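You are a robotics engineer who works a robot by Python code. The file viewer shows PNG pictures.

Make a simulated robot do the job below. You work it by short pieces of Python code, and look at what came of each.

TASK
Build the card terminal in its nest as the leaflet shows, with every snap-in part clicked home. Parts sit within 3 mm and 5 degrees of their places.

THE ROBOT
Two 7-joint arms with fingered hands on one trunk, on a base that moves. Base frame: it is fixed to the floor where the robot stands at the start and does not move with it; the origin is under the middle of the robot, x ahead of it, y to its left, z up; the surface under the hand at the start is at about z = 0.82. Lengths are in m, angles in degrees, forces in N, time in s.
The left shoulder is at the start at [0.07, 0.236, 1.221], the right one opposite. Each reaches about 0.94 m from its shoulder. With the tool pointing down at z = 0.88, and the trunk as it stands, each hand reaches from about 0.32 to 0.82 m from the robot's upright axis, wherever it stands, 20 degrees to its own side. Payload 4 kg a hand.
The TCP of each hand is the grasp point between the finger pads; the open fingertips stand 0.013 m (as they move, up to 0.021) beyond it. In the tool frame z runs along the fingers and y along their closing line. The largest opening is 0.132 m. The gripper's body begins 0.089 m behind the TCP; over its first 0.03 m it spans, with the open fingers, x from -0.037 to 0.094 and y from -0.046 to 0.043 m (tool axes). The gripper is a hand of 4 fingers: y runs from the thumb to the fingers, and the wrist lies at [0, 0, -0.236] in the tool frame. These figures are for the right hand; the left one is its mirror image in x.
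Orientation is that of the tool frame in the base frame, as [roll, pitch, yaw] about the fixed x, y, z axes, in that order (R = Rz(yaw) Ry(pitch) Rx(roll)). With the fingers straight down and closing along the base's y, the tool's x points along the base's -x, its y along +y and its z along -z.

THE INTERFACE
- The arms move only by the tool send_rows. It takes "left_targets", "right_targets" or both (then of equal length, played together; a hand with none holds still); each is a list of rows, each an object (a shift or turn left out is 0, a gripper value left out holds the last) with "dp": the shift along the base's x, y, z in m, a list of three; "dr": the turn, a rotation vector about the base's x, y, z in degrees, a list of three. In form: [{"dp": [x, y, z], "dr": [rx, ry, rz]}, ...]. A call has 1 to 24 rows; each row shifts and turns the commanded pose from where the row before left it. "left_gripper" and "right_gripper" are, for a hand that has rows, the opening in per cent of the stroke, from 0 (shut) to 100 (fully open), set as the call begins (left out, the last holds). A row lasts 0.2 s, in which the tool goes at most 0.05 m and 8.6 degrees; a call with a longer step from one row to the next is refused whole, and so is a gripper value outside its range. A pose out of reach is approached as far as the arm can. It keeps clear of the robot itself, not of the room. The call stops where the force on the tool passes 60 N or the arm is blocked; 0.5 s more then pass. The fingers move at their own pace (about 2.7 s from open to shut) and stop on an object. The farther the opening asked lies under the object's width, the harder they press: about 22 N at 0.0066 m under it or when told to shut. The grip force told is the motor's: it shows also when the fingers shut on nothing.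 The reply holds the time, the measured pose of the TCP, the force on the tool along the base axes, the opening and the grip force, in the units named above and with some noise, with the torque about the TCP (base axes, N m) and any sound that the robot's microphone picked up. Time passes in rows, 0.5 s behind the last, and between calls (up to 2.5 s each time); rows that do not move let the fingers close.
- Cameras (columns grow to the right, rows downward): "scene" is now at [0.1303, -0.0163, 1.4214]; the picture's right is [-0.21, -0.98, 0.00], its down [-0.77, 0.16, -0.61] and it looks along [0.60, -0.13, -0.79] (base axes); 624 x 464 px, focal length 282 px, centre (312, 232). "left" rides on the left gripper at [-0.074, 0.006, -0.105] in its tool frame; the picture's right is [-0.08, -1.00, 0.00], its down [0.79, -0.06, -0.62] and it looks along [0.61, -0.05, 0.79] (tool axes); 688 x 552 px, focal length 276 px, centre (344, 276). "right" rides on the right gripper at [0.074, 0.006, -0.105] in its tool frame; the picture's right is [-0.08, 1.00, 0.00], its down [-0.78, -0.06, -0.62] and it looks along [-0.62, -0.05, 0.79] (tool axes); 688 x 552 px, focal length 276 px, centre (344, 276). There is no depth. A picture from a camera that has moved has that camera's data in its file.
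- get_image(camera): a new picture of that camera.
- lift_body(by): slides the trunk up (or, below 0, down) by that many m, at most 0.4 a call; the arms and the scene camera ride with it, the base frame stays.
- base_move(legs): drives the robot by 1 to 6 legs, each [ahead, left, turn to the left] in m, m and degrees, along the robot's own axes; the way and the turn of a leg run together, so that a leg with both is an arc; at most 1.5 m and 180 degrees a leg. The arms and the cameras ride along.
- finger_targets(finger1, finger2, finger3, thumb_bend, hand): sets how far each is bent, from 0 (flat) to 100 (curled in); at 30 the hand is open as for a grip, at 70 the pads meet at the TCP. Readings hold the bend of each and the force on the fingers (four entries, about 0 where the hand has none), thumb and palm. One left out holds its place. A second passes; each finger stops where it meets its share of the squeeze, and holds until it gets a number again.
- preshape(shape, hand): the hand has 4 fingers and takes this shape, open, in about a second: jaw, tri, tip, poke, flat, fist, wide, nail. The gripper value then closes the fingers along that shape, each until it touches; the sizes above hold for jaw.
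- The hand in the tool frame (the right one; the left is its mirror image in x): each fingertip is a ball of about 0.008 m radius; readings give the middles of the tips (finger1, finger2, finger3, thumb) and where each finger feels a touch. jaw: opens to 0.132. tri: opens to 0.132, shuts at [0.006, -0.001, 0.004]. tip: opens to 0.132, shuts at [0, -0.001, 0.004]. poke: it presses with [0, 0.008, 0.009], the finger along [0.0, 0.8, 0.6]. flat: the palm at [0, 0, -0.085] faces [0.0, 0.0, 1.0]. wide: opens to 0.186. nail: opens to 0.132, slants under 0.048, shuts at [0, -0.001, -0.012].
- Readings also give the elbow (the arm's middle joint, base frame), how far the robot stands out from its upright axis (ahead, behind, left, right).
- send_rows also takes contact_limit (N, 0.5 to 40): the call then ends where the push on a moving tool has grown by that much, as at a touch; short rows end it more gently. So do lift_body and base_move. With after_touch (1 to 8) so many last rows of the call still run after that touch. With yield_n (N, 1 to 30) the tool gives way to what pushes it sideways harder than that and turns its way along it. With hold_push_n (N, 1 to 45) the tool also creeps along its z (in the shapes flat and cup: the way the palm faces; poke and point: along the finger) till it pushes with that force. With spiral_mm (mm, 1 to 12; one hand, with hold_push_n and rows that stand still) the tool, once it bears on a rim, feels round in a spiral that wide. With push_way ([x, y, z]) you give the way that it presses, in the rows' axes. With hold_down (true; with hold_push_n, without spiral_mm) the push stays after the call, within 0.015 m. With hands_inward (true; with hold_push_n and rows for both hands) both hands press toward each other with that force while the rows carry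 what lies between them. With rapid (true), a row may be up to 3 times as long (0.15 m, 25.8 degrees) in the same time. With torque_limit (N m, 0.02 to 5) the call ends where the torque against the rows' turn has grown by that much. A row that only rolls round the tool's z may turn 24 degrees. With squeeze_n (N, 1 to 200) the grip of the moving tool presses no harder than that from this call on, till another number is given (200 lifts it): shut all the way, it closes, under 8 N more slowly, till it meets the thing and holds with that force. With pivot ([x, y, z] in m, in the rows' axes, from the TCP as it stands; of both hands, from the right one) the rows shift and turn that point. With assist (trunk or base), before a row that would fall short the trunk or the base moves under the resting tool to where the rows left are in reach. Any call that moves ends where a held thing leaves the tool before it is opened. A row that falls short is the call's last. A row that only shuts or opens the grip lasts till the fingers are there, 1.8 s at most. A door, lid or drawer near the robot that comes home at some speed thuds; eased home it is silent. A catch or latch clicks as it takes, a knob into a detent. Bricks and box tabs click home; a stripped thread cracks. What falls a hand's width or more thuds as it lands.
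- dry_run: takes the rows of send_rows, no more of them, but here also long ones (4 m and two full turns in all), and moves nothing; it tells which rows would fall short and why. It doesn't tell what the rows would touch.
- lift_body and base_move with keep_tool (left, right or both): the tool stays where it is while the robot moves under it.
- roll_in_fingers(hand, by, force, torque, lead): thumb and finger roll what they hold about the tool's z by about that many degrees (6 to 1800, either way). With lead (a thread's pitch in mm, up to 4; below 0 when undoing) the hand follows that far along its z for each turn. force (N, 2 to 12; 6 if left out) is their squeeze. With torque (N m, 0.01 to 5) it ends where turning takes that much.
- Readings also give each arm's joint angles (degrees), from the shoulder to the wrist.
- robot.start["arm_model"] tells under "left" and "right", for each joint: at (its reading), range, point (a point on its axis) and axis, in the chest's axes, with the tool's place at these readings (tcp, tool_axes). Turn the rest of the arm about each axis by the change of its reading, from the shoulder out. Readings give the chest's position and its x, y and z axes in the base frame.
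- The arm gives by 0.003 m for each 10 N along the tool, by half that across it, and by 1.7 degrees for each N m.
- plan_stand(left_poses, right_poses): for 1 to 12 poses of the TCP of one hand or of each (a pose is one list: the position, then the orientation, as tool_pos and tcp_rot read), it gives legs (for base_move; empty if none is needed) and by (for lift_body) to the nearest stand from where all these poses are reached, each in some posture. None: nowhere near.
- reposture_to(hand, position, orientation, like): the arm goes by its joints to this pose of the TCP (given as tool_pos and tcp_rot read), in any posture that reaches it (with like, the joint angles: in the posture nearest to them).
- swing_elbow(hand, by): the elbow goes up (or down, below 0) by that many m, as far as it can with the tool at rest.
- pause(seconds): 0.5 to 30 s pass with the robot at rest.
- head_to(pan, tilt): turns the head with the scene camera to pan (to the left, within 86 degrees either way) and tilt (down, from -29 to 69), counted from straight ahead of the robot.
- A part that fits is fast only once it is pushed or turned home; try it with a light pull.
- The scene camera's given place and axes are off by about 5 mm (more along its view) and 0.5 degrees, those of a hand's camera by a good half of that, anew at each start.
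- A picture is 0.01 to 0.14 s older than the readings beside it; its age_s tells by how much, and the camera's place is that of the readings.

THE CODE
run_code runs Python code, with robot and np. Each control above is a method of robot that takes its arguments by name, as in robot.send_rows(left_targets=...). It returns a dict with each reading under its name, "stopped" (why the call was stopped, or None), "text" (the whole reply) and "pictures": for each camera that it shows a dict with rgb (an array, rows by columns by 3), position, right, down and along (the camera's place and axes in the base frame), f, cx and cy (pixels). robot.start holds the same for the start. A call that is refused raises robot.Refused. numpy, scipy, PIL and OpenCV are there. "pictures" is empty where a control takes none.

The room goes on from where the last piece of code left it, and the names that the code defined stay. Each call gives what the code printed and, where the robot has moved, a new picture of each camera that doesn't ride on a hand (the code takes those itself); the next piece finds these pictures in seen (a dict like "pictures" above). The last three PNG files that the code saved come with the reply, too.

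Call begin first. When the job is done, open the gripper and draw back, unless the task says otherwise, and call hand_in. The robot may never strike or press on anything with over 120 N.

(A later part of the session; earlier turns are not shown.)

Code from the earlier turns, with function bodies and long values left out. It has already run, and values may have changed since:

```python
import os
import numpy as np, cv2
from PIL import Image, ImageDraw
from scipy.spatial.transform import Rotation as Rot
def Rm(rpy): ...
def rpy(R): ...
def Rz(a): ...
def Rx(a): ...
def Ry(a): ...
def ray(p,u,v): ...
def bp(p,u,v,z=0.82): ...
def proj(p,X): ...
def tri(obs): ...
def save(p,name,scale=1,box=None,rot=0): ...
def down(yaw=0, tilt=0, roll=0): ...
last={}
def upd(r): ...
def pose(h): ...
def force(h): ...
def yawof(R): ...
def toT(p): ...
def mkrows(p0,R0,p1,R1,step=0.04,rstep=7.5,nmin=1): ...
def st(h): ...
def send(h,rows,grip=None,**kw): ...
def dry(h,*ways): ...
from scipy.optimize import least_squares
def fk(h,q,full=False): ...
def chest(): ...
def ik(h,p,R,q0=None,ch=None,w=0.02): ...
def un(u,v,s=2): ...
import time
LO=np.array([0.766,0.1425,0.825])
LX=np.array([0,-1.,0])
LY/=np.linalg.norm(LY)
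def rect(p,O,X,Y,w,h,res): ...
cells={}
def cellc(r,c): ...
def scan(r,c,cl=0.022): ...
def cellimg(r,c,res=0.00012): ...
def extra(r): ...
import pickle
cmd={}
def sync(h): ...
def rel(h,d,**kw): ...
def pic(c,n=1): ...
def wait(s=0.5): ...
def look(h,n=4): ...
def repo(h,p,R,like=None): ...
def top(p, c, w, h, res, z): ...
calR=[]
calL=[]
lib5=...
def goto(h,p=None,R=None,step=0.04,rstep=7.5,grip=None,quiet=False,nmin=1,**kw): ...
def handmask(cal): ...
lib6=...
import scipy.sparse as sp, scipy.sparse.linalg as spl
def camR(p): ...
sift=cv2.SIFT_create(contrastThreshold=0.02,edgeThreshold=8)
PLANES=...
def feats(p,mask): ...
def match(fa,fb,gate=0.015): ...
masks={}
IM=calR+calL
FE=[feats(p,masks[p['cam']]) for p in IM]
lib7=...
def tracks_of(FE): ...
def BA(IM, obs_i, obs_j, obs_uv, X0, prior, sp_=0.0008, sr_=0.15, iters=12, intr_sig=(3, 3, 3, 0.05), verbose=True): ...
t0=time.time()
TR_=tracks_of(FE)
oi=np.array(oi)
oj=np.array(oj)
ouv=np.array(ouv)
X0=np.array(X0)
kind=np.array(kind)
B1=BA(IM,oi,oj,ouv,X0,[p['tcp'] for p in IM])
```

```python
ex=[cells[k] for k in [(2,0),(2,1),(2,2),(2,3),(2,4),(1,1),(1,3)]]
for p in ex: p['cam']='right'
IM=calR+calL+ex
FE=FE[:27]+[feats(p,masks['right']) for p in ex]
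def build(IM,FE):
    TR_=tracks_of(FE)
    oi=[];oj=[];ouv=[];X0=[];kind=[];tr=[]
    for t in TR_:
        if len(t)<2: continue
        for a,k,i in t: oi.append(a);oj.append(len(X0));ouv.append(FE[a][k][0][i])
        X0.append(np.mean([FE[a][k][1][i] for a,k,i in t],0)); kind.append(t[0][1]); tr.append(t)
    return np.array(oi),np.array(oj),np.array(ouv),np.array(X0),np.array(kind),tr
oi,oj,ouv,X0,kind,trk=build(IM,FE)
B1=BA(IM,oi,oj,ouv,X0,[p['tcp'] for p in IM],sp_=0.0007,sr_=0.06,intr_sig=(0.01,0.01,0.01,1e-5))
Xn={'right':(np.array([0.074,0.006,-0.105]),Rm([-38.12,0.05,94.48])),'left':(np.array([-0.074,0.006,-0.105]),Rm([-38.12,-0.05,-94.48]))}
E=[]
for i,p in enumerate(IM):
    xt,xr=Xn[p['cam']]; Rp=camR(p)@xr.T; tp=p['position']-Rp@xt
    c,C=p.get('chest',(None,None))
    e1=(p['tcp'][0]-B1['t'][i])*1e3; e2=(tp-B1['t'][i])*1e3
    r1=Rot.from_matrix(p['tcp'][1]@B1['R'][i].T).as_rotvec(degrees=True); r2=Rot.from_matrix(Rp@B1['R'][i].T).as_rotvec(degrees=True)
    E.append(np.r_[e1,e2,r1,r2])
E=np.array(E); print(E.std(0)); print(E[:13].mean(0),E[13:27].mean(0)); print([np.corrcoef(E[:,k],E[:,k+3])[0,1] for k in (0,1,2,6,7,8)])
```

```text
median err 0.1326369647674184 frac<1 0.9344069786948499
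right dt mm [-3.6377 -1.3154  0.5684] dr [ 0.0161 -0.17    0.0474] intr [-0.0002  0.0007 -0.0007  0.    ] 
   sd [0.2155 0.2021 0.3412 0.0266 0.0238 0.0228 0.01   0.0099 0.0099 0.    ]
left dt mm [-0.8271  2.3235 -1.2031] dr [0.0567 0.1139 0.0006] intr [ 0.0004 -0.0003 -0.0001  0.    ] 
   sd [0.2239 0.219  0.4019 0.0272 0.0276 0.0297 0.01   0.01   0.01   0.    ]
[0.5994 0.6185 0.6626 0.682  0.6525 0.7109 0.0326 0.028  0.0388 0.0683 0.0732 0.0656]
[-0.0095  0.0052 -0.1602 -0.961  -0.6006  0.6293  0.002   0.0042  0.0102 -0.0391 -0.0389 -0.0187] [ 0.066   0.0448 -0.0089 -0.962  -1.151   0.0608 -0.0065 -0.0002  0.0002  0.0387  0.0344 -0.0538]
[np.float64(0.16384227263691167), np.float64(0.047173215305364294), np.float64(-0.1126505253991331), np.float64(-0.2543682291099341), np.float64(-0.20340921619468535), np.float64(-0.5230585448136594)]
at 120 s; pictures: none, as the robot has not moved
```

```python
lib8 = r'''
def setpose(p,t,R):
    xt,xr=CAL[p['cam']]; Rc=R@xr
    p['position']=t+R@xt; p['right'],p['down'],p['along']=Rc[:,0],Rc[:,1],Rc[:,2]; p['true']=(t.copy(),R.copy()); p['f']=276.1
def feats(p,mask=None,res=0.0006,zpl=0.835,rad=0.36):
    if mask is None:
        mask=np.full(p['rgb'].shape[:2],255,np.uint8); mask[440:]=0
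    c=p['position']; out=[]
    u1=min(1.0,c[0]+0.3); u0=max(0.44,c[0]-0.3)
    pl=[(np.array([u1,c[1]+0.3,zpl]),np.array([0,-1.,0]),np.array([-1.,0,0]),0.6,max(u1-u0,0.01),res),(LO+LY*0.304,LX,-LY,0.42,0.304,res)]
    empty=(np.zeros((0,2)),np.zeros((0,3)),np.zeros((0,128),np.float32),np.zeros(0))
    for k,(O,X,Y,w,h,res) in enumerate(pl):
        nx,ny=int(w/res),int(h/res)
        a,b=np.meshgrid(((np.arange(nx)+.5)*res).astype(np.float32),((np.arange(ny)+.5)*res).astype(np.float32))
        Rc=camR(p); o=Rc.T@(O-c); x=Rc.T@X; y=Rc.T@Y
        d=[np.float32(o[i])+a*np.float32(x[i])+b*np.float32(y[i]) for i in range(3)]
        dist=np.sqrt(d[0]**2+d[1]**2+d[2]**2); cs=abs((O-c)@np.cross(X,Y))/dist
        zz=np.maximum(d[2],1e-3); U=(p['cx']-0.5+p['f']*d[0]/zz).astype(np.float32); V=(p['cy']-0.5+p['f']*d[1]/zz).astype(np.float32)
        ok=(d[2]>0.02)&(cs>0.45)&(dist<rad+0.06*k)
        if k==0: ok&=~((O[0]-b>0.76)&(O[1]-a<0.15)&(O[1]-a>-0.28))
        U[~ok]=-10;V[~ok]=-10
        m=cv2.remap(mask,U,V,cv2.INTER_NEAREST)
        if (m>0).sum()<2000: out.append(empty); continue
        g=cv2.remap(cv2.cvtColor(p['rgb'],cv2.COLOR_RGB2GRAY),U,V,cv2.INTER_CUBIC,borderMode=cv2.BORDER_REPLICATE)
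        ys,xs=np.where(m>0); x0,x1,y0,y1=xs.min(),xs.max()+1,ys.min(),ys.max()+1
        g=g[y0:y1,x0:x1]; m=cv2.erode(m,np.ones((9,9),np.uint8))[y0:y1,x0:x1]
        kp=sift.detect(g,m); seen_=set(); k2=[]
        for q in kp:
            key=(round(q.pt[0],1),round(q.pt[1],1))
            if key in seen_ or q.size>16: continue
            seen_.add(key); q.angle=0; k2.append(q)
        if not k2: out.append(empty); continue
        k2,des=sift.compute(g,k2)
        pt=np.array([q.pt for q in k2])-0.25+[x0,y0]
        W=O+((pt[:,0]+.5)*res)[:,None]*X+((pt[:,1]+.5)*res)[:,None]*Y
        out.append((proj(p,W),W,des,np.array([q.size for q in k2])))
    return out
def locate(p,verbose=True,prior=None):
    t0,R0=prior if prior is not None else p['tcp']
    setpose(p,t0,R0); F=feats(p,res=0.0005,zpl=0.83); p['F']=F
    uv=np.vstack([F[0][0],F[1][0]]); de=np.vstack([F[0][2],F[1][2]])
    vis=(MAP['X']-p['position'])@p['along']>0.03
    idx=np.where(vis)[0]; mu=proj(p,MAP['X'][idx]); k=(mu[:,0]>0)&(mu[:,0]<688)&(mu[:,1]>0)&(mu[:,1]<450); idx=idx[k]; mu=mu[k]
    P=[];Q=[]
    if len(idx) and len(uv):
        from scipy.spatial import cKDTree
        tr=cKDTree(mu)
        for i,nb in enumerate(tr.query_ball_point(uv,9.0)):
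            if not nb: continue
            j=idx[nb]; d=np.linalg.norm(MAP['D'][j]-de[i],axis=1); b=d.argmin()
            if d[b]<220: P.append(MAP['X'][j[b]]);Q.append(uv[i])
    P=np.array(P).reshape(-1,3);Q=np.array(Q).reshape(-1,2)
    if len(P)<6:
        p['nin']=0; p['sd']=np.full(3,0.7)
        if verbose: print('locate: too few',len(P))
        return p
    xt,xr=CAL[p['cam']]
    def mod(x):
        R=Rot.from_rotvec(x[3:]).as_matrix()@R0; d=(P-(t0+x[:3]+R@xt))@(R@xr); return d[:,:2]/d[:,2:]*276.1+[344,276]
    x=np.zeros(6); sg=np.array([0.0007]*3+[np.radians(0.05)]*3)
    for it in range(14):
        f=mod(x); r=f-Q; e=np.linalg.norm(r,axis=1); s=max(0.5,3*0.7**it); w=1/(1+(e/s)**2)/0.6
        J=np.stack([((mod(x+np.eye(6)[k]*1e-6)-f)/1e-6*w[:,None]).ravel() for k in range(6)],1)
        H=J.T@J+np.diag(1/sg**2); x-=np.linalg.solve(H,J.T@(r*w[:,None]).ravel()+x/sg**2)
    setpose(p,t0+x[:3],Rot.from_rotvec(x[3:]).as_matrix()@R0)
    p['nin']=int((e<0.8).sum()); p['sd']=np.sqrt(np.diag(np.linalg.inv(H)))[:3]*1e3
    if verbose: print('locate: in %d/%d'%(p['nin'],len(e)),'corr',(x[:3]*1e3).round(2),np.degrees(x[3:]).round(2),'sd',p['sd'].round(2),'tcp',p['true'][0],yawof(p['true'][1]).round(2))
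    return p
def grid(img,c,w,h,res,step=0.01):
    im=Image.fromarray(img); d=ImageDraw.Draw(im)
    v0=c[1]+w/2; u0=c[0]+h/2
    for v in np.arange(np.ceil((c[1]-w/2)/step)*step,v0,step):
        x=(v0-v)/res; d.line([(x,0),(x,8)],fill=(255,255,0)); d.text((x-8,9),'%d'%round(v*1000),fill=(255,255,0))
        for u in np.arange(np.ceil((c[0]-h/2)/step)*step,u0,step):
            y=(u0-u)/res; d.ellipse([x-1,y-1,x+1,y+1],fill=(255,0,255))
    for u in np.arange(np.ceil((c[0]-h/2)/step)*step,u0,step):
        y=(u0-u)/res; d.line([(0,y),(8,y)],fill=(255,255,0)); d.text((10,y-5),'%d'%round(u*1000),fill=(255,255,0))
    return np.array(im)
def gam(img,g): return (255*(img/255.)**g).astype(np.uint8)
def topg(p,c,w,h,res,z,step=0.01,g=1): return grid(gam(top(p,c,w,h,res,z),g),c,w,h,res,step)
'''
open('lib8.py','w').write(lib8); exec(lib8)
CAL={'right':(B1['Xt'][0],B1['XR'][0]),'left':(B1['Xt'][1],B1['XR'][1])}
for i,p in enumerate(IM): setpose(p,B1['t'][i],B1['R'][i])
def mkmap(IM,FE,B,oi,oj,trk):
    X=[];D=[];k=0;good=[]
    for j,t in enumerate(trk):
        e=B['e'][k:k+len(t)]; k+=len(t)
        tt=[x for x,ee in zip(t,e) if ee<0.6]
        if len(tt)<2 or len(tt)<0.6*len(t): continue
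        d=np.array([B['X'][j]-IM[a]['position'] for a,_,_ in tt]); d/=np.linalg.norm(d,axis=1)[:,None]
        ang=np.degrees(np.arccos(np.clip((d@d.T).min(),-1,1)))
        if ang<10 or (len(tt)<3 and ang<20): continue
        good.append(j)
        for a,kk,i in tt: X.append(B['X'][j]);D.append(FE[a][kk][2][i])
    return dict(X=np.array(X),D=np.array(D)),np.array(good)
MAP,good=mkmap(IM,FE,B1,oi,oj,trk); print(len(good),len(MAP['X']))
G=B1['X'][good]; g0=G[kind[good]==0]
hh,ee=np.histogram(g0[:,2],np.arange(0.815,0.86,0.001)); print([(round(a,3),b) for a,b in zip(ee,hh)])
pickle.dump((CAL,MAP),open('map.pkl','wb'))
t0=time.time(); q=locate(dict(calR[6])); print(B1['t'][6],time.time()-t0)
save(topg(calR[6],(0.59,0.068),0.16,0.26,0.00022,0.83),'a.png')
save(topg(calR[2],(0.61,-0.28),0.13,0.24,0.0002,0.85),'b.png')
```

```text
3642 13371
[(np.float64(0.815), np.int64(0)), (np.float64(0.816), np.int64(0)), (np.float64(0.817), np.int64(0)), (np.float64(0.818), np.int64(0)), (np.float64(0.819), np.int64(5)), (np.float64(0.82), np.int64(2)), (np.float64(0.821), np.int64(4)), (np.float64(0.822), np.int64(20)), (np.float64(0.823), np.int64(13)), (np.float64(0.824), np.int64(7)), (np.float64(0.825), np.int64(4)), (np.float64(0.826), np.int64(5)), (np.float64(0.827), np.int64(10)), (np.float64(0.828), np.int64(32)), (np.float64(0.829), np.int64(40)), (np.float64(0.83), np.int64(34)), (np.float64(0.831), np.int64(17)), (np.float64(0.832), np.int64(24)), (np.float64(0.833), np.int64(189)), (np.float64(0.834), np.int64(27)), (np.float64(0.835), np.int64(43)), (np.float64(0.836), np.int64(22)), (np.float64(0.837), np.int64(11)), (np.float64(0.838), np.int64(4)), (np.float64(0.839), np.int64(8)), (np.float64(0.84), np.int64(8)), (np.float64(0.841), np.int64(83)), (np.float64(0.842),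 np.int64(37)), (np.float64(0.843), np.int64(1)), (np.float64(0.844), np.int64(10)), (np.float64(0.845), np.int64(12)), (np.float64(0.846), np.int64(5)), (np.float64(0.847), np.int64(0)), (np.float64(0.848), np.int64(0)), (np.float64(0.849), np.int64(2)), (np.float64(0.85), np.int64(5)), (np.float64(0.851), np.int64(0)), (np.float64(0.852), np.int64(0)), (np.float64(0.853), np.int64(0)), (np.float64(0.854), np.int64(0)), (np.float64(0.855), np.int64(0)), (np.float64(0.856), np.int64(0)), (np.float64(0.857), np.int64(0)), (np.float64(0.858), np.int64(0)), (np.float64(0.859), np.int64(0))]
locate: in 491/535 corr [-0.18 -1.39  0.85] [-0.06 -0.03  0.01] sd [0.1  0.12 0.13] tcp [0.581  0.0289 0.9484] [ 0.14  0.17 -0.09]
[0.581  0.0289 0.9483] 1.2447397708892822
at 120 s; pictures: a.png, b.png
```

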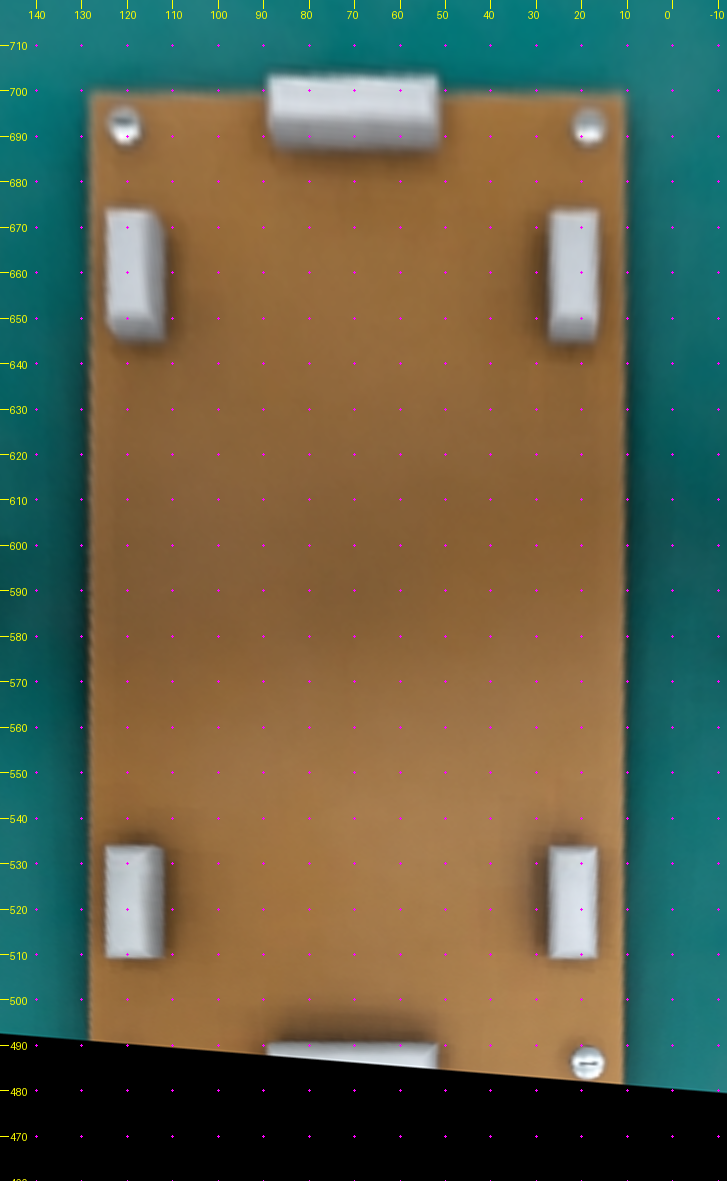

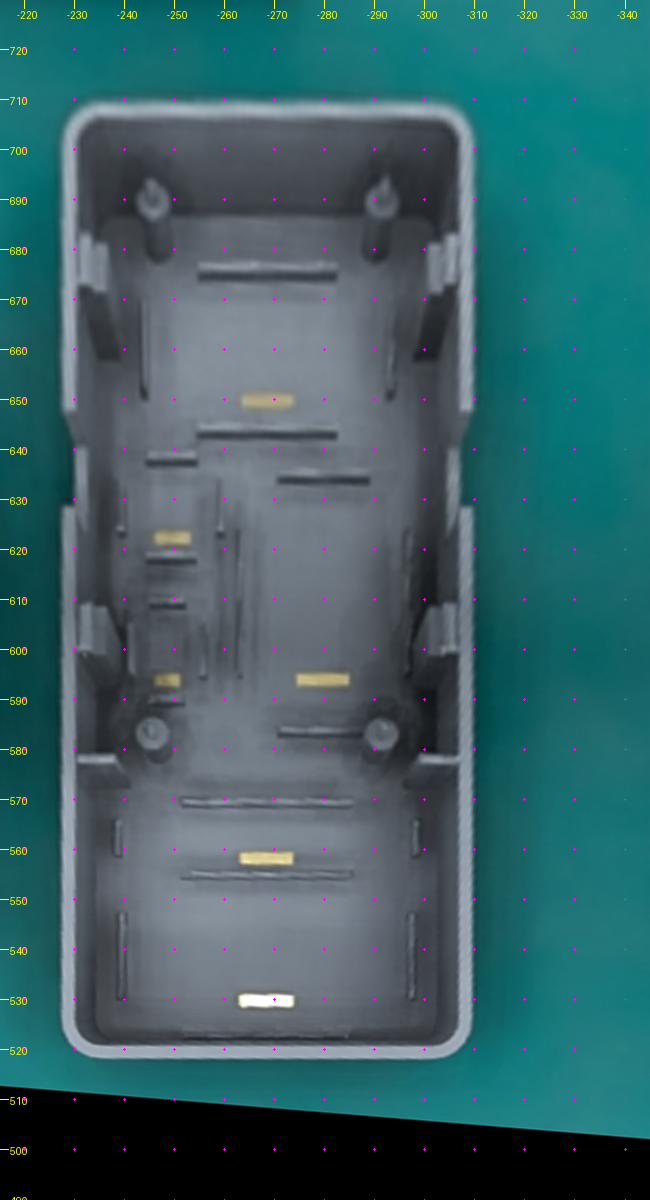

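```python
lib9 = r'''
from scipy.ndimage import map_coordinates, gaussian_filter1d
def rectsegs(cu,cv_,L,W,yaw,z,trim=0.15,sides='fbrl'):
    R=Rz(yaw); c=np.array([cu,cv_,z]); out=[]
    P=lambda a,b:c+R@np.array([a*L/2,b*W/2,0])
    t=1-2*trim
    S={'b':(P(1,-t),P(1,t)),'f':(P(-1,-t),P(-1,t)),'l':(P(-t,1),P(t,1)),'r':(P(-t,-1),P(t,-1))}
    return [S[s] for s in sides]
def circsegs(cu,cv_,r,z,n=16):
    a=np.linspace(0,2*np.pi,n+1); P=np.stack([cu+r*np.cos(a),cv_+r*np.sin(a),np.full(n+1,z)],1)
    return [(P[i],P[i+1]) for i in range(n)]
def edgeobs(p,A,B,rng,ns,mask=None):
    t=(np.arange(ns)+.5)/ns; X=A+(B-A)*t[:,None]
    if np.any((X-p['position'])@p['along']<0.02): return None
    uv=proj(p,X); a,b=proj(p,A),proj(p,B); d=(b-a); Ln=np.linalg.norm(d); d/=Ln; n=np.array([-d[1],d[0]])
    ok=(uv[:,0]>4)&(uv[:,0]<p['rgb'].shape[1]-4)&(uv[:,1]>4)&(uv[:,1]<p['rgb'].shape[0]-4)
    if mask is not None:
        ok&=mask[np.clip(uv[:,1].astype(int),0,551),np.clip(uv[:,0].astype(int),0,687)]>0
    if not ok.any(): return None
    s=np.arange(-rng-1.5,rng+1.51,0.25); al=np.linspace(-.5,.5,5)*Ln/ns
    pts=uv[:,None,None,:]+s[None,:,None,None]*n+al[None,None,:,None]*d-0.5
    if 'f32' not in p: p['f32']=np.sqrt(p['rgb'].astype(np.float32)/255)*0+p['rgb'].astype(np.float32)
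    sh=pts.shape[:3]; v=cv2.remap(p['f32'],pts[...,0].reshape(sh[0],-1).astype(np.float32),pts[...,1].reshape(sh[0],-1).astype(np.float32),cv2.INTER_CUBIC).reshape(*sh,3).mean(2)
    g=np.linalg.norm(gaussian_filter1d(v,2.0,axis=1,order=1),axis=2)*4
    gw=g*np.exp(-0.5*(s/(rng*1.0))**2)
    pk=np.zeros_like(g,bool); pk[:,1:-1]=(g[:,1:-1]>g[:,:-2])&(g[:,1:-1]>=g[:,2:]); pk&=np.abs(s)<=rng
    gw=np.where(pk,gw,0); k=np.clip(gw.argmax(1),1,len(s)-2); i=np.arange(ns)
    den=g[i,k-1]-2*g[i,k]+g[i,k+1]; off=s[k]+0.25*0.5*(g[i,k-1]-g[i,k+1])/np.where(den<0,den,-1)
    ok&=gw[i,k]>2.5
    return t[ok],uv[ok]+off[ok,None]*n,n,np.minimum(g[i,k][ok]/15,1)
def fitsegs(views,fn,x0,sig,rngs=(3,2,1.5,1.2),ns=8,use=None,verbose=True,masked=False):
    x0=np.array(x0,float); x=x0.copy(); sig=np.array(sig,float); fr=np.where(sig>0)[0]
    for rng in rngs:
        S=fn(x); O=[]
        for vi,p in enumerate(views):
            for si,(A,B) in enumerate(S):
                if use is not None and not use(vi,si): continue
                o=edgeobs(p,A,B,rng,ns,masks[p['cam']] if masked else p.get('mask'))
                if o is not None and len(o[0]): O.append((p,si)+o+(vi,))
        def res(y,raw=False):
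            z=x.copy(); z[fr]=y; S=fn(z); r=[]
            for p,si,t,uv,n,w,vi in O:
                A,B=S[si]; r.append(((proj(p,A+(B-A)*t[:,None])-uv)@n)*(1 if raw else w/0.3))
            return r if raw else np.r_[np.concatenate(r),(y-x0[fr])/sig[fr]]
        s=least_squares(res,x[fr],loss='cauchy',f_scale=1.5,x_scale=sig[fr]); x[fr]=s.x
    if verbose:
        r=res(s.x,True); sd=np.zeros(len(x)); sd[fr]=np.sqrt(np.diag(np.linalg.inv(s.jac.T@s.jac)))
        print('fit',np.array2string(x,precision=5),'sd',np.array2string(sd,precision=5),'med|r| %.2f n=%d'%(np.median(np.abs(np.concatenate(r))),len(np.concatenate(r))))
    return x
def overlay(p,segs,scale=None,pad=18,size=520,g=1,rot=True,col=(255,0,255)):
    uv=np.array([[proj(p,A),proj(p,B)] for A,B in segs]); lo=uv.reshape(-1,2).min(0)-pad; hi=uv.reshape(-1,2).max(0)+pad
    c=(lo+hi)/2; hs=max(hi-lo)/2; s=size/(2*hs)
    M=np.array([[s,0,-(c[0]-hs-0.5)*s-0.5],[0,s,-(c[1]-hs-0.5)*s-0.5]])
    img=cv2.warpAffine(gam(p['rgb'],g),M,(size,size),flags=cv2.INTER_CUBIC)
    for a,b in uv:
        a=((a-(c-hs))*s-0.5)*16; b=((b-(c-hs))*s-0.5)*16
        cv2.line(img,tuple(int(v) for v in a),tuple(int(v) for v in b),col,1,cv2.LINE_AA,4)
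    return img[::-1,::-1].copy() if rot else img
def sheet(imgs,name,cols=3):
    H=max(i.shape[0] for i in imgs); W=max(i.shape[1] for i in imgs); rows=(len(imgs)+cols-1)//cols; cols=min(cols,len(imgs))
    out=np.zeros((rows*(H+4),cols*(W+4),3),np.uint8)
    for k,i in enumerate(imgs): out[(k//cols)*(H+4):(k//cols)*(H+4)+i.shape[0],(k%cols)*(W+4):(k%cols)*(W+4)+i.shape[1]]=i
    save(out,name)
def fitrect(views,x0,sig=(.003,.003,.003,.003,3,.004),trim=0.15,show=None,g=1,size=500,**kw):
    fn=lambda x:rectsegs(*x,trim=trim)
    x=fitsegs(views,fn,x0,sig,**kw)
    if show: sheet([overlay(p,fn(x),g=g,size=size) for p in views[:6]],show)
    return x
def zsweep(views,c,size,z0,z1,dz=0.00025,res=0.0003,hgt=None):
    zs=np.arange(z0,z1,dz); sc=[]
    for z in zs:
        T=[cv2.cvtColor(top(p,c,size,hgt or size,res,z),cv2.COLOR_RGB2GRAY).astype(float).ravel() for p in views]
        T=[(t-t.mean())/(t.std()+1e-6) for t in T]; M=np.array(T); C=M@M.T/M.shape[1]; sc.append((C.sum()-len(T))/(len(T)*(len(T)-1)))
    k=int(np.argmax(sc)); return round(zs[k],5),round(sc[k],3)
'''
open('lib9.py','w').write(lib9); exec(lib9)
HV=[calR[i] for i in (0,1,2,3,9,10)]
for i in range(len(calR)): pass
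print(zsweep([calR[0],calR[1],calR[2]],(0.706,-0.268),0.012,0.84,0.86))
sheet([topg(p,(0.615,-0.268),0.11,0.22,0.0003,0.85) for p in [calR[0],calR[2],calR[3],calR[10]]],'a.png',4)
sheet([topg(p,(0.59,0.069),0.14,0.24,0.00035,0.83) for p in [calR[6],calR[8],calL[3],calL[5]]],'b.png',4)
```

```text
(np.float64(0.846), np.float64(0.955))
at 120 s; pictures: a.png, b.png
```

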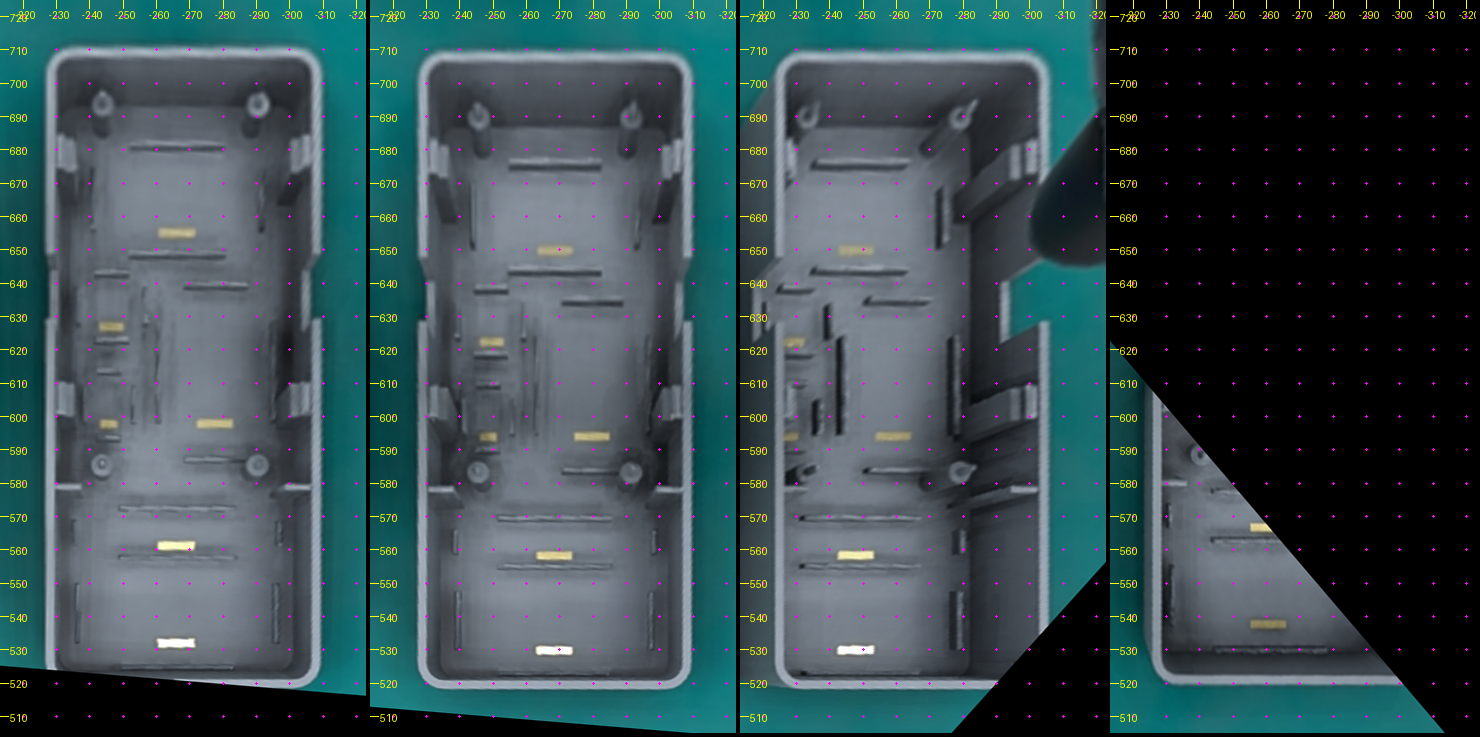

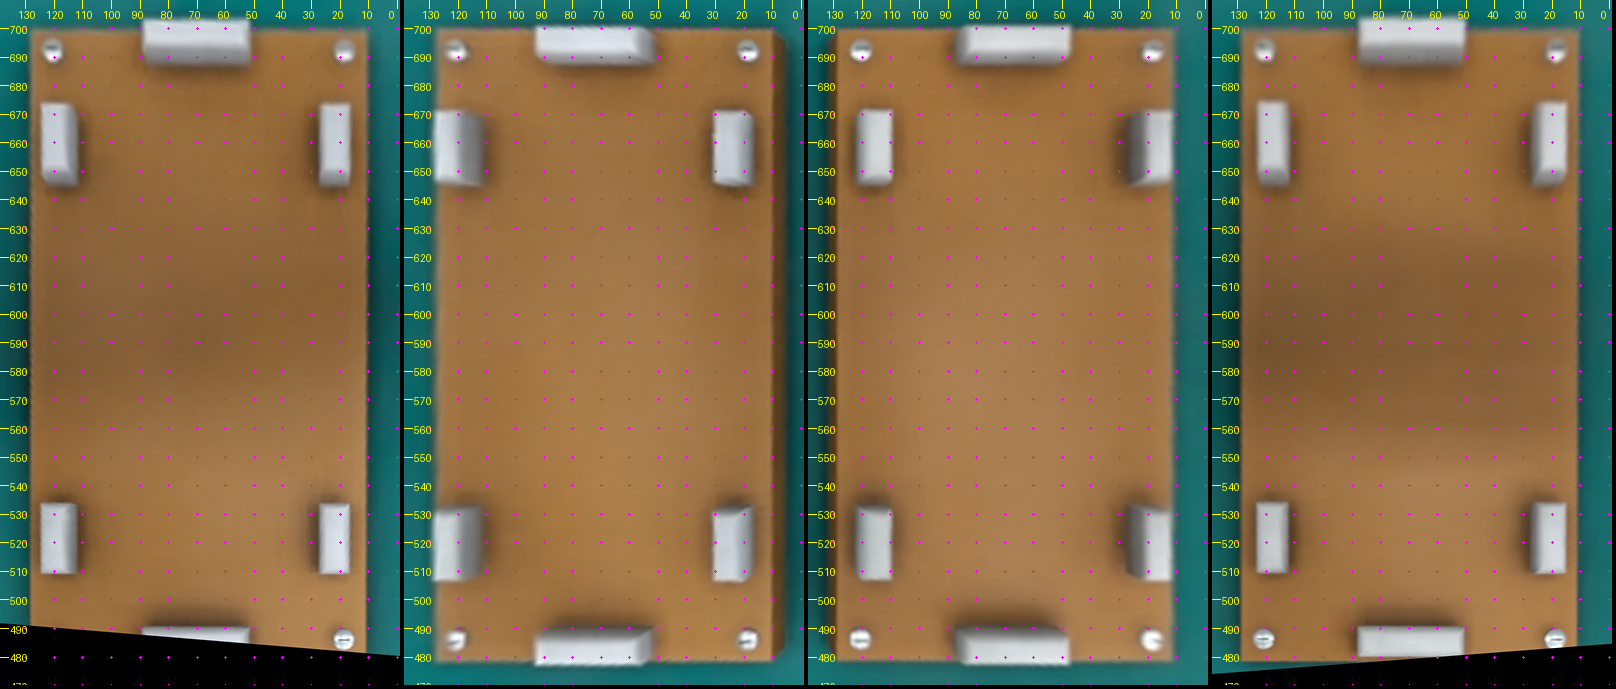

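```python
HV=[calR[i] for i in (0,1,2,3,9,10)]
xh=fitrect(HV,(0.6155,-0.2685,0.196,0.084,0,0.846),show='a.png',masked=True,trim=0.12)
NV=[calR[6],calR[8],calL[3],calL[5],calR[12],calL[2]]
xn=fitrect(NV,(0.589,0.0694,0.2205,0.118,0,0.830),masked=True,trim=0.03)
print(zsweep([calR[0],calR[2],calR[3]],(0.665,-0.268),0.02,0.818,0.83,hgt=0.008))
sheet([topg(p,(0.615,-0.268),0.10,0.21,0.00017,0.8225,g=0.8) for p in [calR[2],calR[0]]],'b.png',4)
```

```text
fit [ 0.61602 -0.26852  0.19615  0.08426 -0.07579  0.84542] sd [0.00004 0.00003 0.00009 0.00006 0.03058 0.00008] med|r| 0.05 n=124
fit [ 0.58925  0.06961  0.22264  0.11824 -0.10295  0.82923] sd [0.00006 0.00004 0.00015 0.00007 0.03316 0.00007] med|r| 0.14 n=161
(np.float64(0.82375), np.float64(0.804))
at 120 s; pictures: a.png, b.png
```

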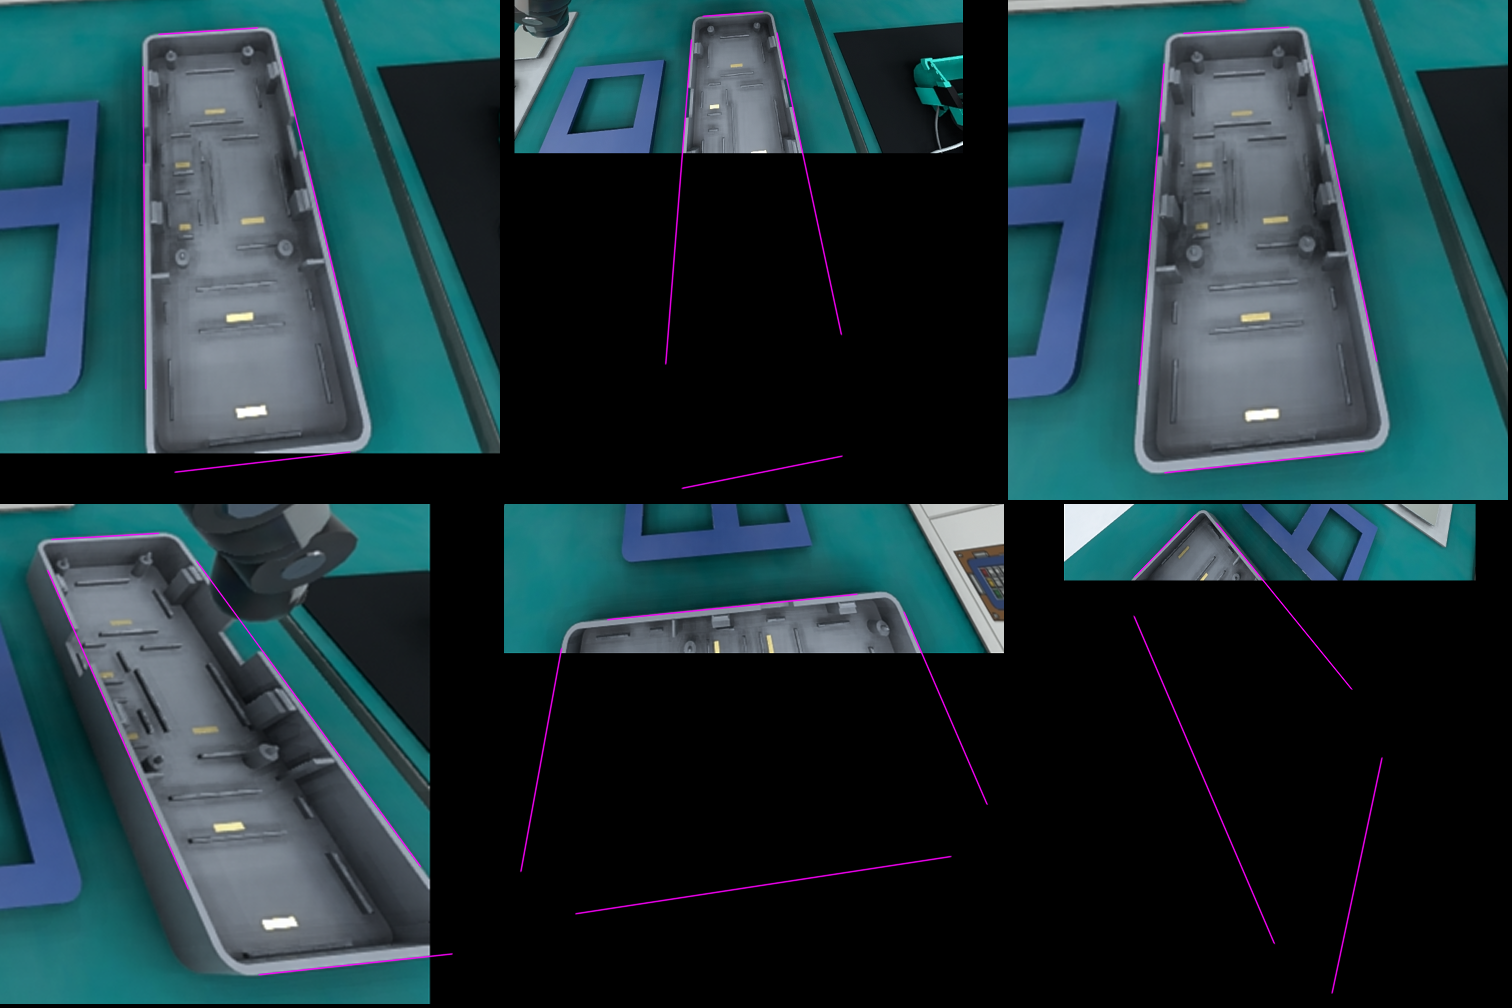

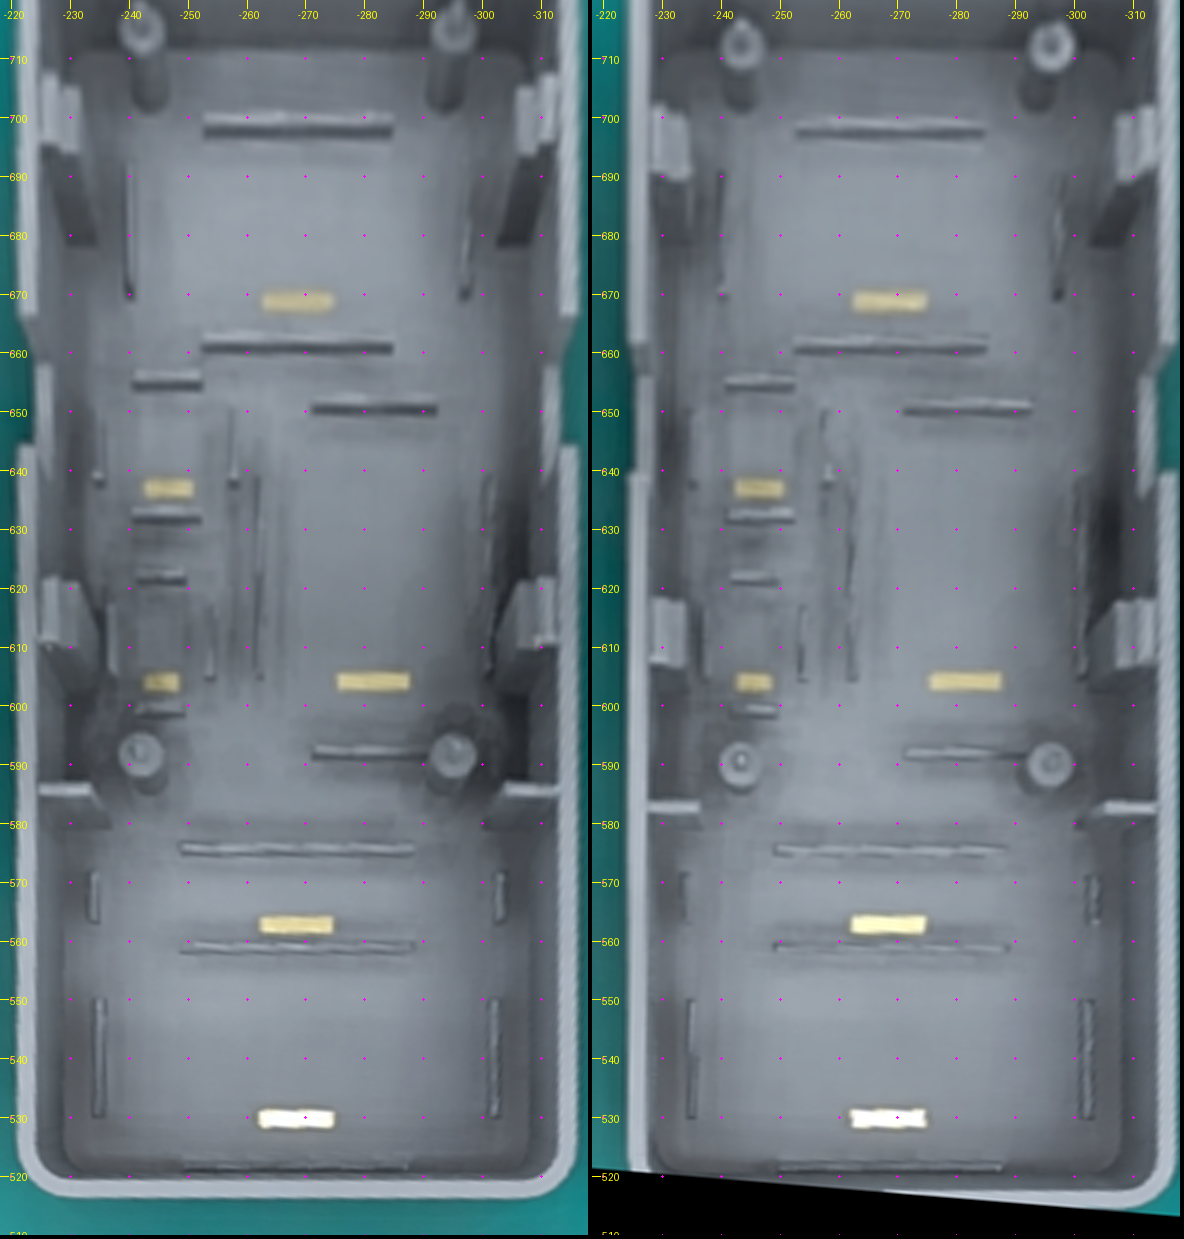

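```python
goto('right',[0.55,-0.05,0.97],down(90))
dry('left',([0.55,0.05,0.985],down(90,-45)))
goto('left',[0.55,0.045,0.985],down(90,-45))
shots={}
def shape(h,s):
    r=upd(robot.preshape(shape=s,hand=h)); extra(r); return r
def grip(h,pct,n=2,**kw):
    r=send(h,[{'dp':[0,0,0]}]*n,pct,**kw); return r
ims=[]
for s,ws in (('nail',(100,50,30,15,0)),('tip',(30,))):
    shape('right',s)
    for w in ws:
        grip('right',w,6); p=look('left',2); locate(p,False); shots[(s,w)]=(p,pose('right'),np.array(last['right_fingertips']),pic('right',2))
        print(s,w,last['right_grip_width'],last['right_bend'],last['right_fingertips'])
        t,R=pose('right')
        im=rect(p,t+R@np.array([0,-0.09,-0.11]),R[:,1],R[:,2],0.18,0.14,0.00035)
        im=gam(im,0.7)
        for y in np.arange(-0.08,0.081,0.01):
            for z in np.arange(-0.1,0.021,0.01):
                cv2.circle(im,(int((y+0.09)/0.00035),int((z+0.11)/0.00035)),2 if abs(y)+abs(z)<1e-6 else 1,(255,0,255),-1)
        ims.append(im)
sheet(ims,'a.png',3)
save(shots[('nail',30)][0],'b.png',1.5,rot=180)
```

```text
right t=122.4 pos [ 0.5472 -0.0516  0.9706] rot [ 0.1 -0.1 89.9] F [0.2 0.2 0.3] w 0.186 gf 0.1 stop None
every row is in reach
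left fingertips at the last pose, as now bent (base frame): [[0.455, -0.019, 0.977], [0.452, -0.035, 0.994], [0.449, -0.051, 1.01], [0.652, -0.075, 0.996]]
left t=125.7 pos [0.5494 0.0456 0.9832] rot [ 0.4 45.3 89.9] F [ 0.5 -0.5  0.3] w 0.1857 gf 0.1 stop None
nail 100 0.1319 [3.0, 29.0, 3.0, 30.0] [[0.0227, 0.1016, -0.0121], [-0.0008, 0.0748, 0.0049], [-0.0228, 0.1011, -0.0122], [0.0, -0.0764, 0.0038]]
nail 50 0.0662 [1.0, 51.0, 1.0, 44.0] [[0.0227, 0.1016, -0.0121], [0.0, 0.0398, 0.0022], [-0.0228, 0.1011, -0.0122], [0.0003, -0.0431, -0.0002]]
nail 30 0.0399 [1.0, 62.0, 1.0, 44.0] [[0.0227, 0.1016, -0.0121], [0.0, 0.0283, -0.0104], [-0.0228, 0.1011, -0.0122], [0.0009, -0.0296, -0.0118]]
nail 15 0.0203 [1.0, 70.0, 1.0, 53.0] [[0.0235, 0.103, -0.0129], [0.0002, 0.0176, -0.0115], [-0.0231, 0.1027, -0.013], [0.0, -0.0191, -0.0127]]
nail 0 0.0 [16.0, 77.0, 16.0, 89.0] [[0.0232, 0.0888, -0.0011], [-0.0002, 0.0032, -0.0115], [-0.0233, 0.0881, -0.002], [0.0009, -0.0083, -0.0129]]
tip 30 0.0404 [1.0, 58.0, 1.0, 58.0] [[0.0232, 0.1031, -0.0121], [-0.0003, 0.0289, 0.0048], [-0.0232, 0.1031, -0.0119], [-0.0005, -0.0298, 0.0032]]
at 145 s; pictures: scene, a.png, b.png
```

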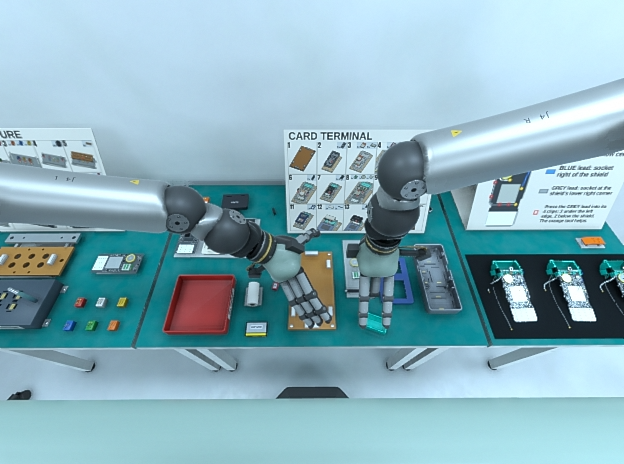

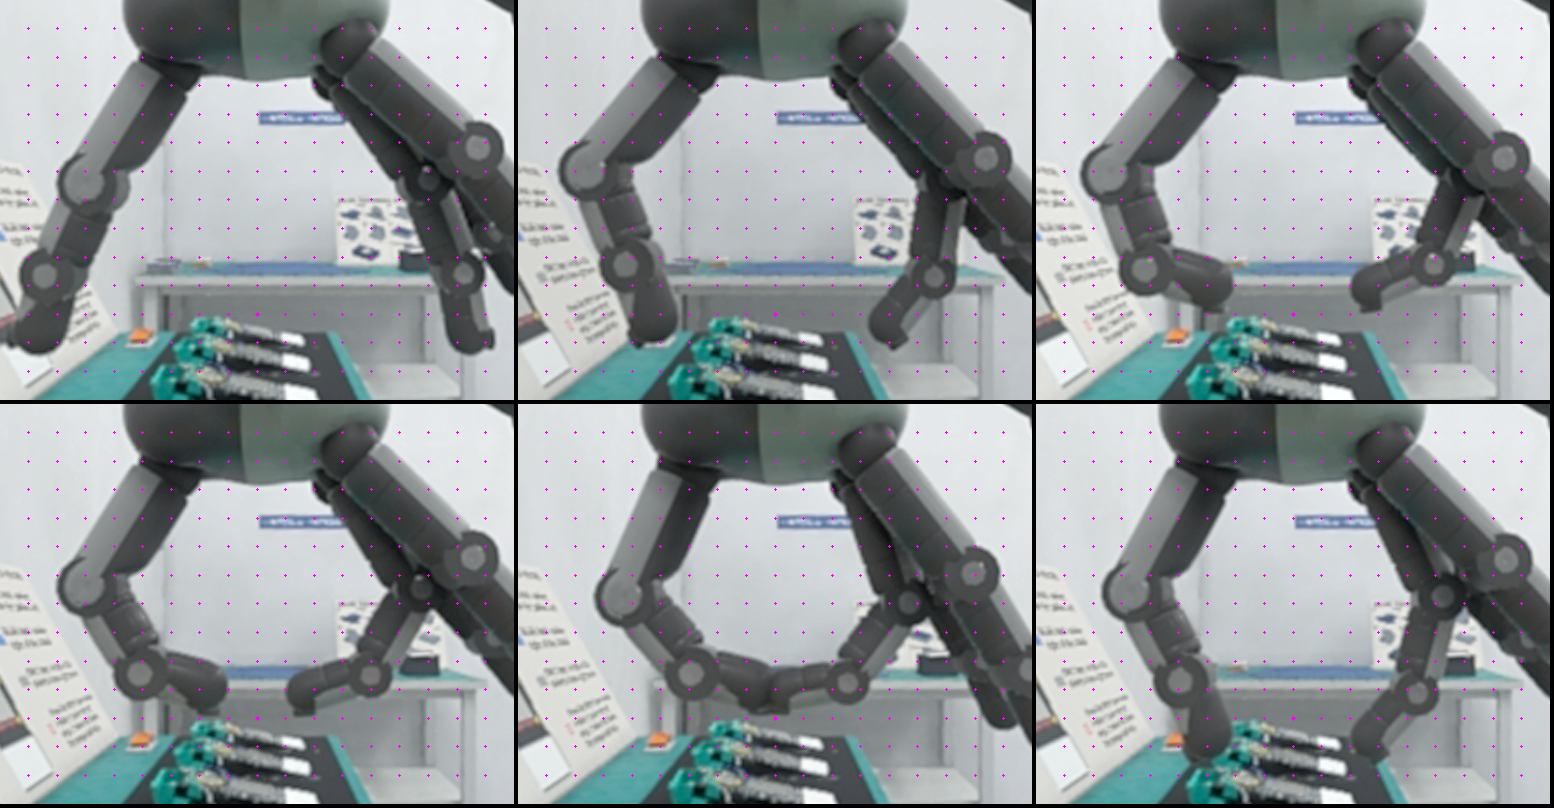

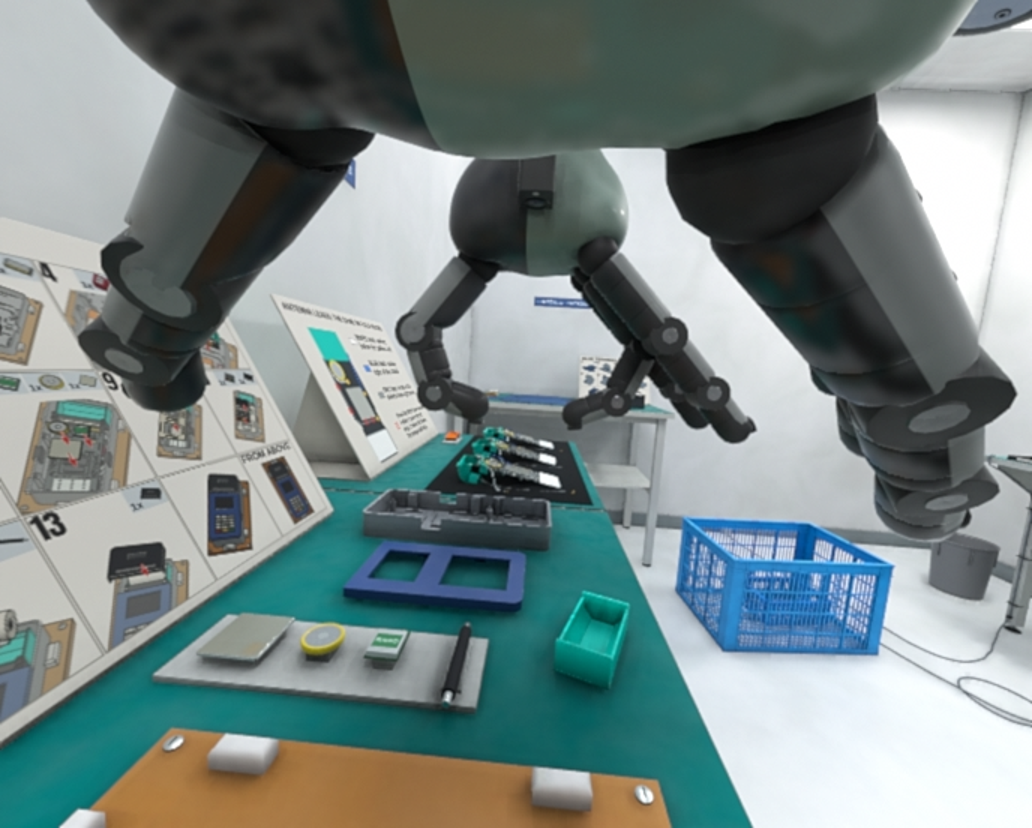

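```python
ims=[]
def profile(p,h,res=0.00025):
    t,R=pose(h)
    im=rect(p,t+R@np.array([0,-0.075,-0.06]),R[:,1],R[:,2],0.15,0.08,res); im=gam(im,0.7)
    for y in np.arange(-0.07,0.071,0.01):
        for z in np.arange(-0.05,0.021,0.01):
            cv2.circle(im,(int((y+0.075)/res),int((z+0.06)/res)),3 if abs(y)+abs(z)<1e-6 else 1,(255,0,255),-1)
    for k in (1,3):
        f=last[h+'_fingertips'][k]; cv2.circle(im,(int((f[1]+0.075)/res),int((f[2]+0.06)/res)),int(0.008/res),(0,255,0),1)
    return im
goto('left',[0.55,0.01,0.985],down(90,-45))
for s,ws in (('tip',(65,45,25,15,7,0)),):
    for w in ws:
        grip('right',w,6); p=look('left',3); locate(p,False); shots[(s,w)]=(p,pose('right'),np.array(last['right_fingertips']),pic('right',2))
        print(s,w,last['right_grip_width'],last['right_bend'],last['right_fingertips'])
        ims.append(profile(p,'right'))
sheet(ims,'a.png',2)
sheet([shots[('tip',w)][3]['rgb'][::-1,::-1] for w in (65,25,15,0)],'b.png',2)
grip('right',60,3)
sheet([topg(p,(0.58,-0.13),0.22,0.32,0.0004,0.827) for p in [calR[3],calR[9]]],'c.png',4)
```

```text
left t=146.7 pos [0.55   0.0113 0.9825] rot [ 0.5 45.2 90.2] F [-0.2 -0.1  0.1] w 0.1857 gf 0.2 stop None
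tip 65 0.0828 [1.0, 44.0, 1.0, 45.0] [[0.0232, 0.1031, -0.0121], [-0.0001, 0.0501, 0.0051], [-0.0232, 0.1031, -0.0119], [-0.0004, -0.0525, 0.0042]]
tip 45 0.0585 [0.0, 52.0, 0.0, 52.0] [[0.0228, 0.1035, -0.0133], [0.0003, 0.0367, 0.0047], [-0.0223, 0.103, -0.0134], [0.0002, -0.0394, 0.004]]
tip 25 0.0342 [1.0, 60.0, 1.0, 59.0] [[0.0231, 0.1019, -0.0115], [0.0003, 0.0238, 0.0047], [-0.0232, 0.1023, -0.0116], [0.0006, -0.0262, 0.0028]]
tip 15 0.0201 [3.0, 64.0, 3.0, 64.0] [[0.0228, 0.0997, -0.0105], [-0.0003, 0.0178, 0.0052], [-0.0233, 0.1, -0.0107], [-0.0002, -0.0193, 0.004]]
tip 7 0.01 [5.0, 67.0, 2.0, 67.0] [[0.0228, 0.0991, -0.0089], [-0.0001, 0.0113, 0.0048], [-0.023, 0.1012, -0.0116], [0.0003, -0.0135, 0.0034]]
tip 0 0.0 [17.0, 72.0, 24.0, 71.0] [[0.0232, 0.0851, 0.0001], [-0.0005, 0.0045, 0.0039], [-0.0229, 0.0803, 0.0034], [-0.0001, -0.0066, 0.0019]]
at 165 s; pictures: scene, a.png, b.png, c.png
```

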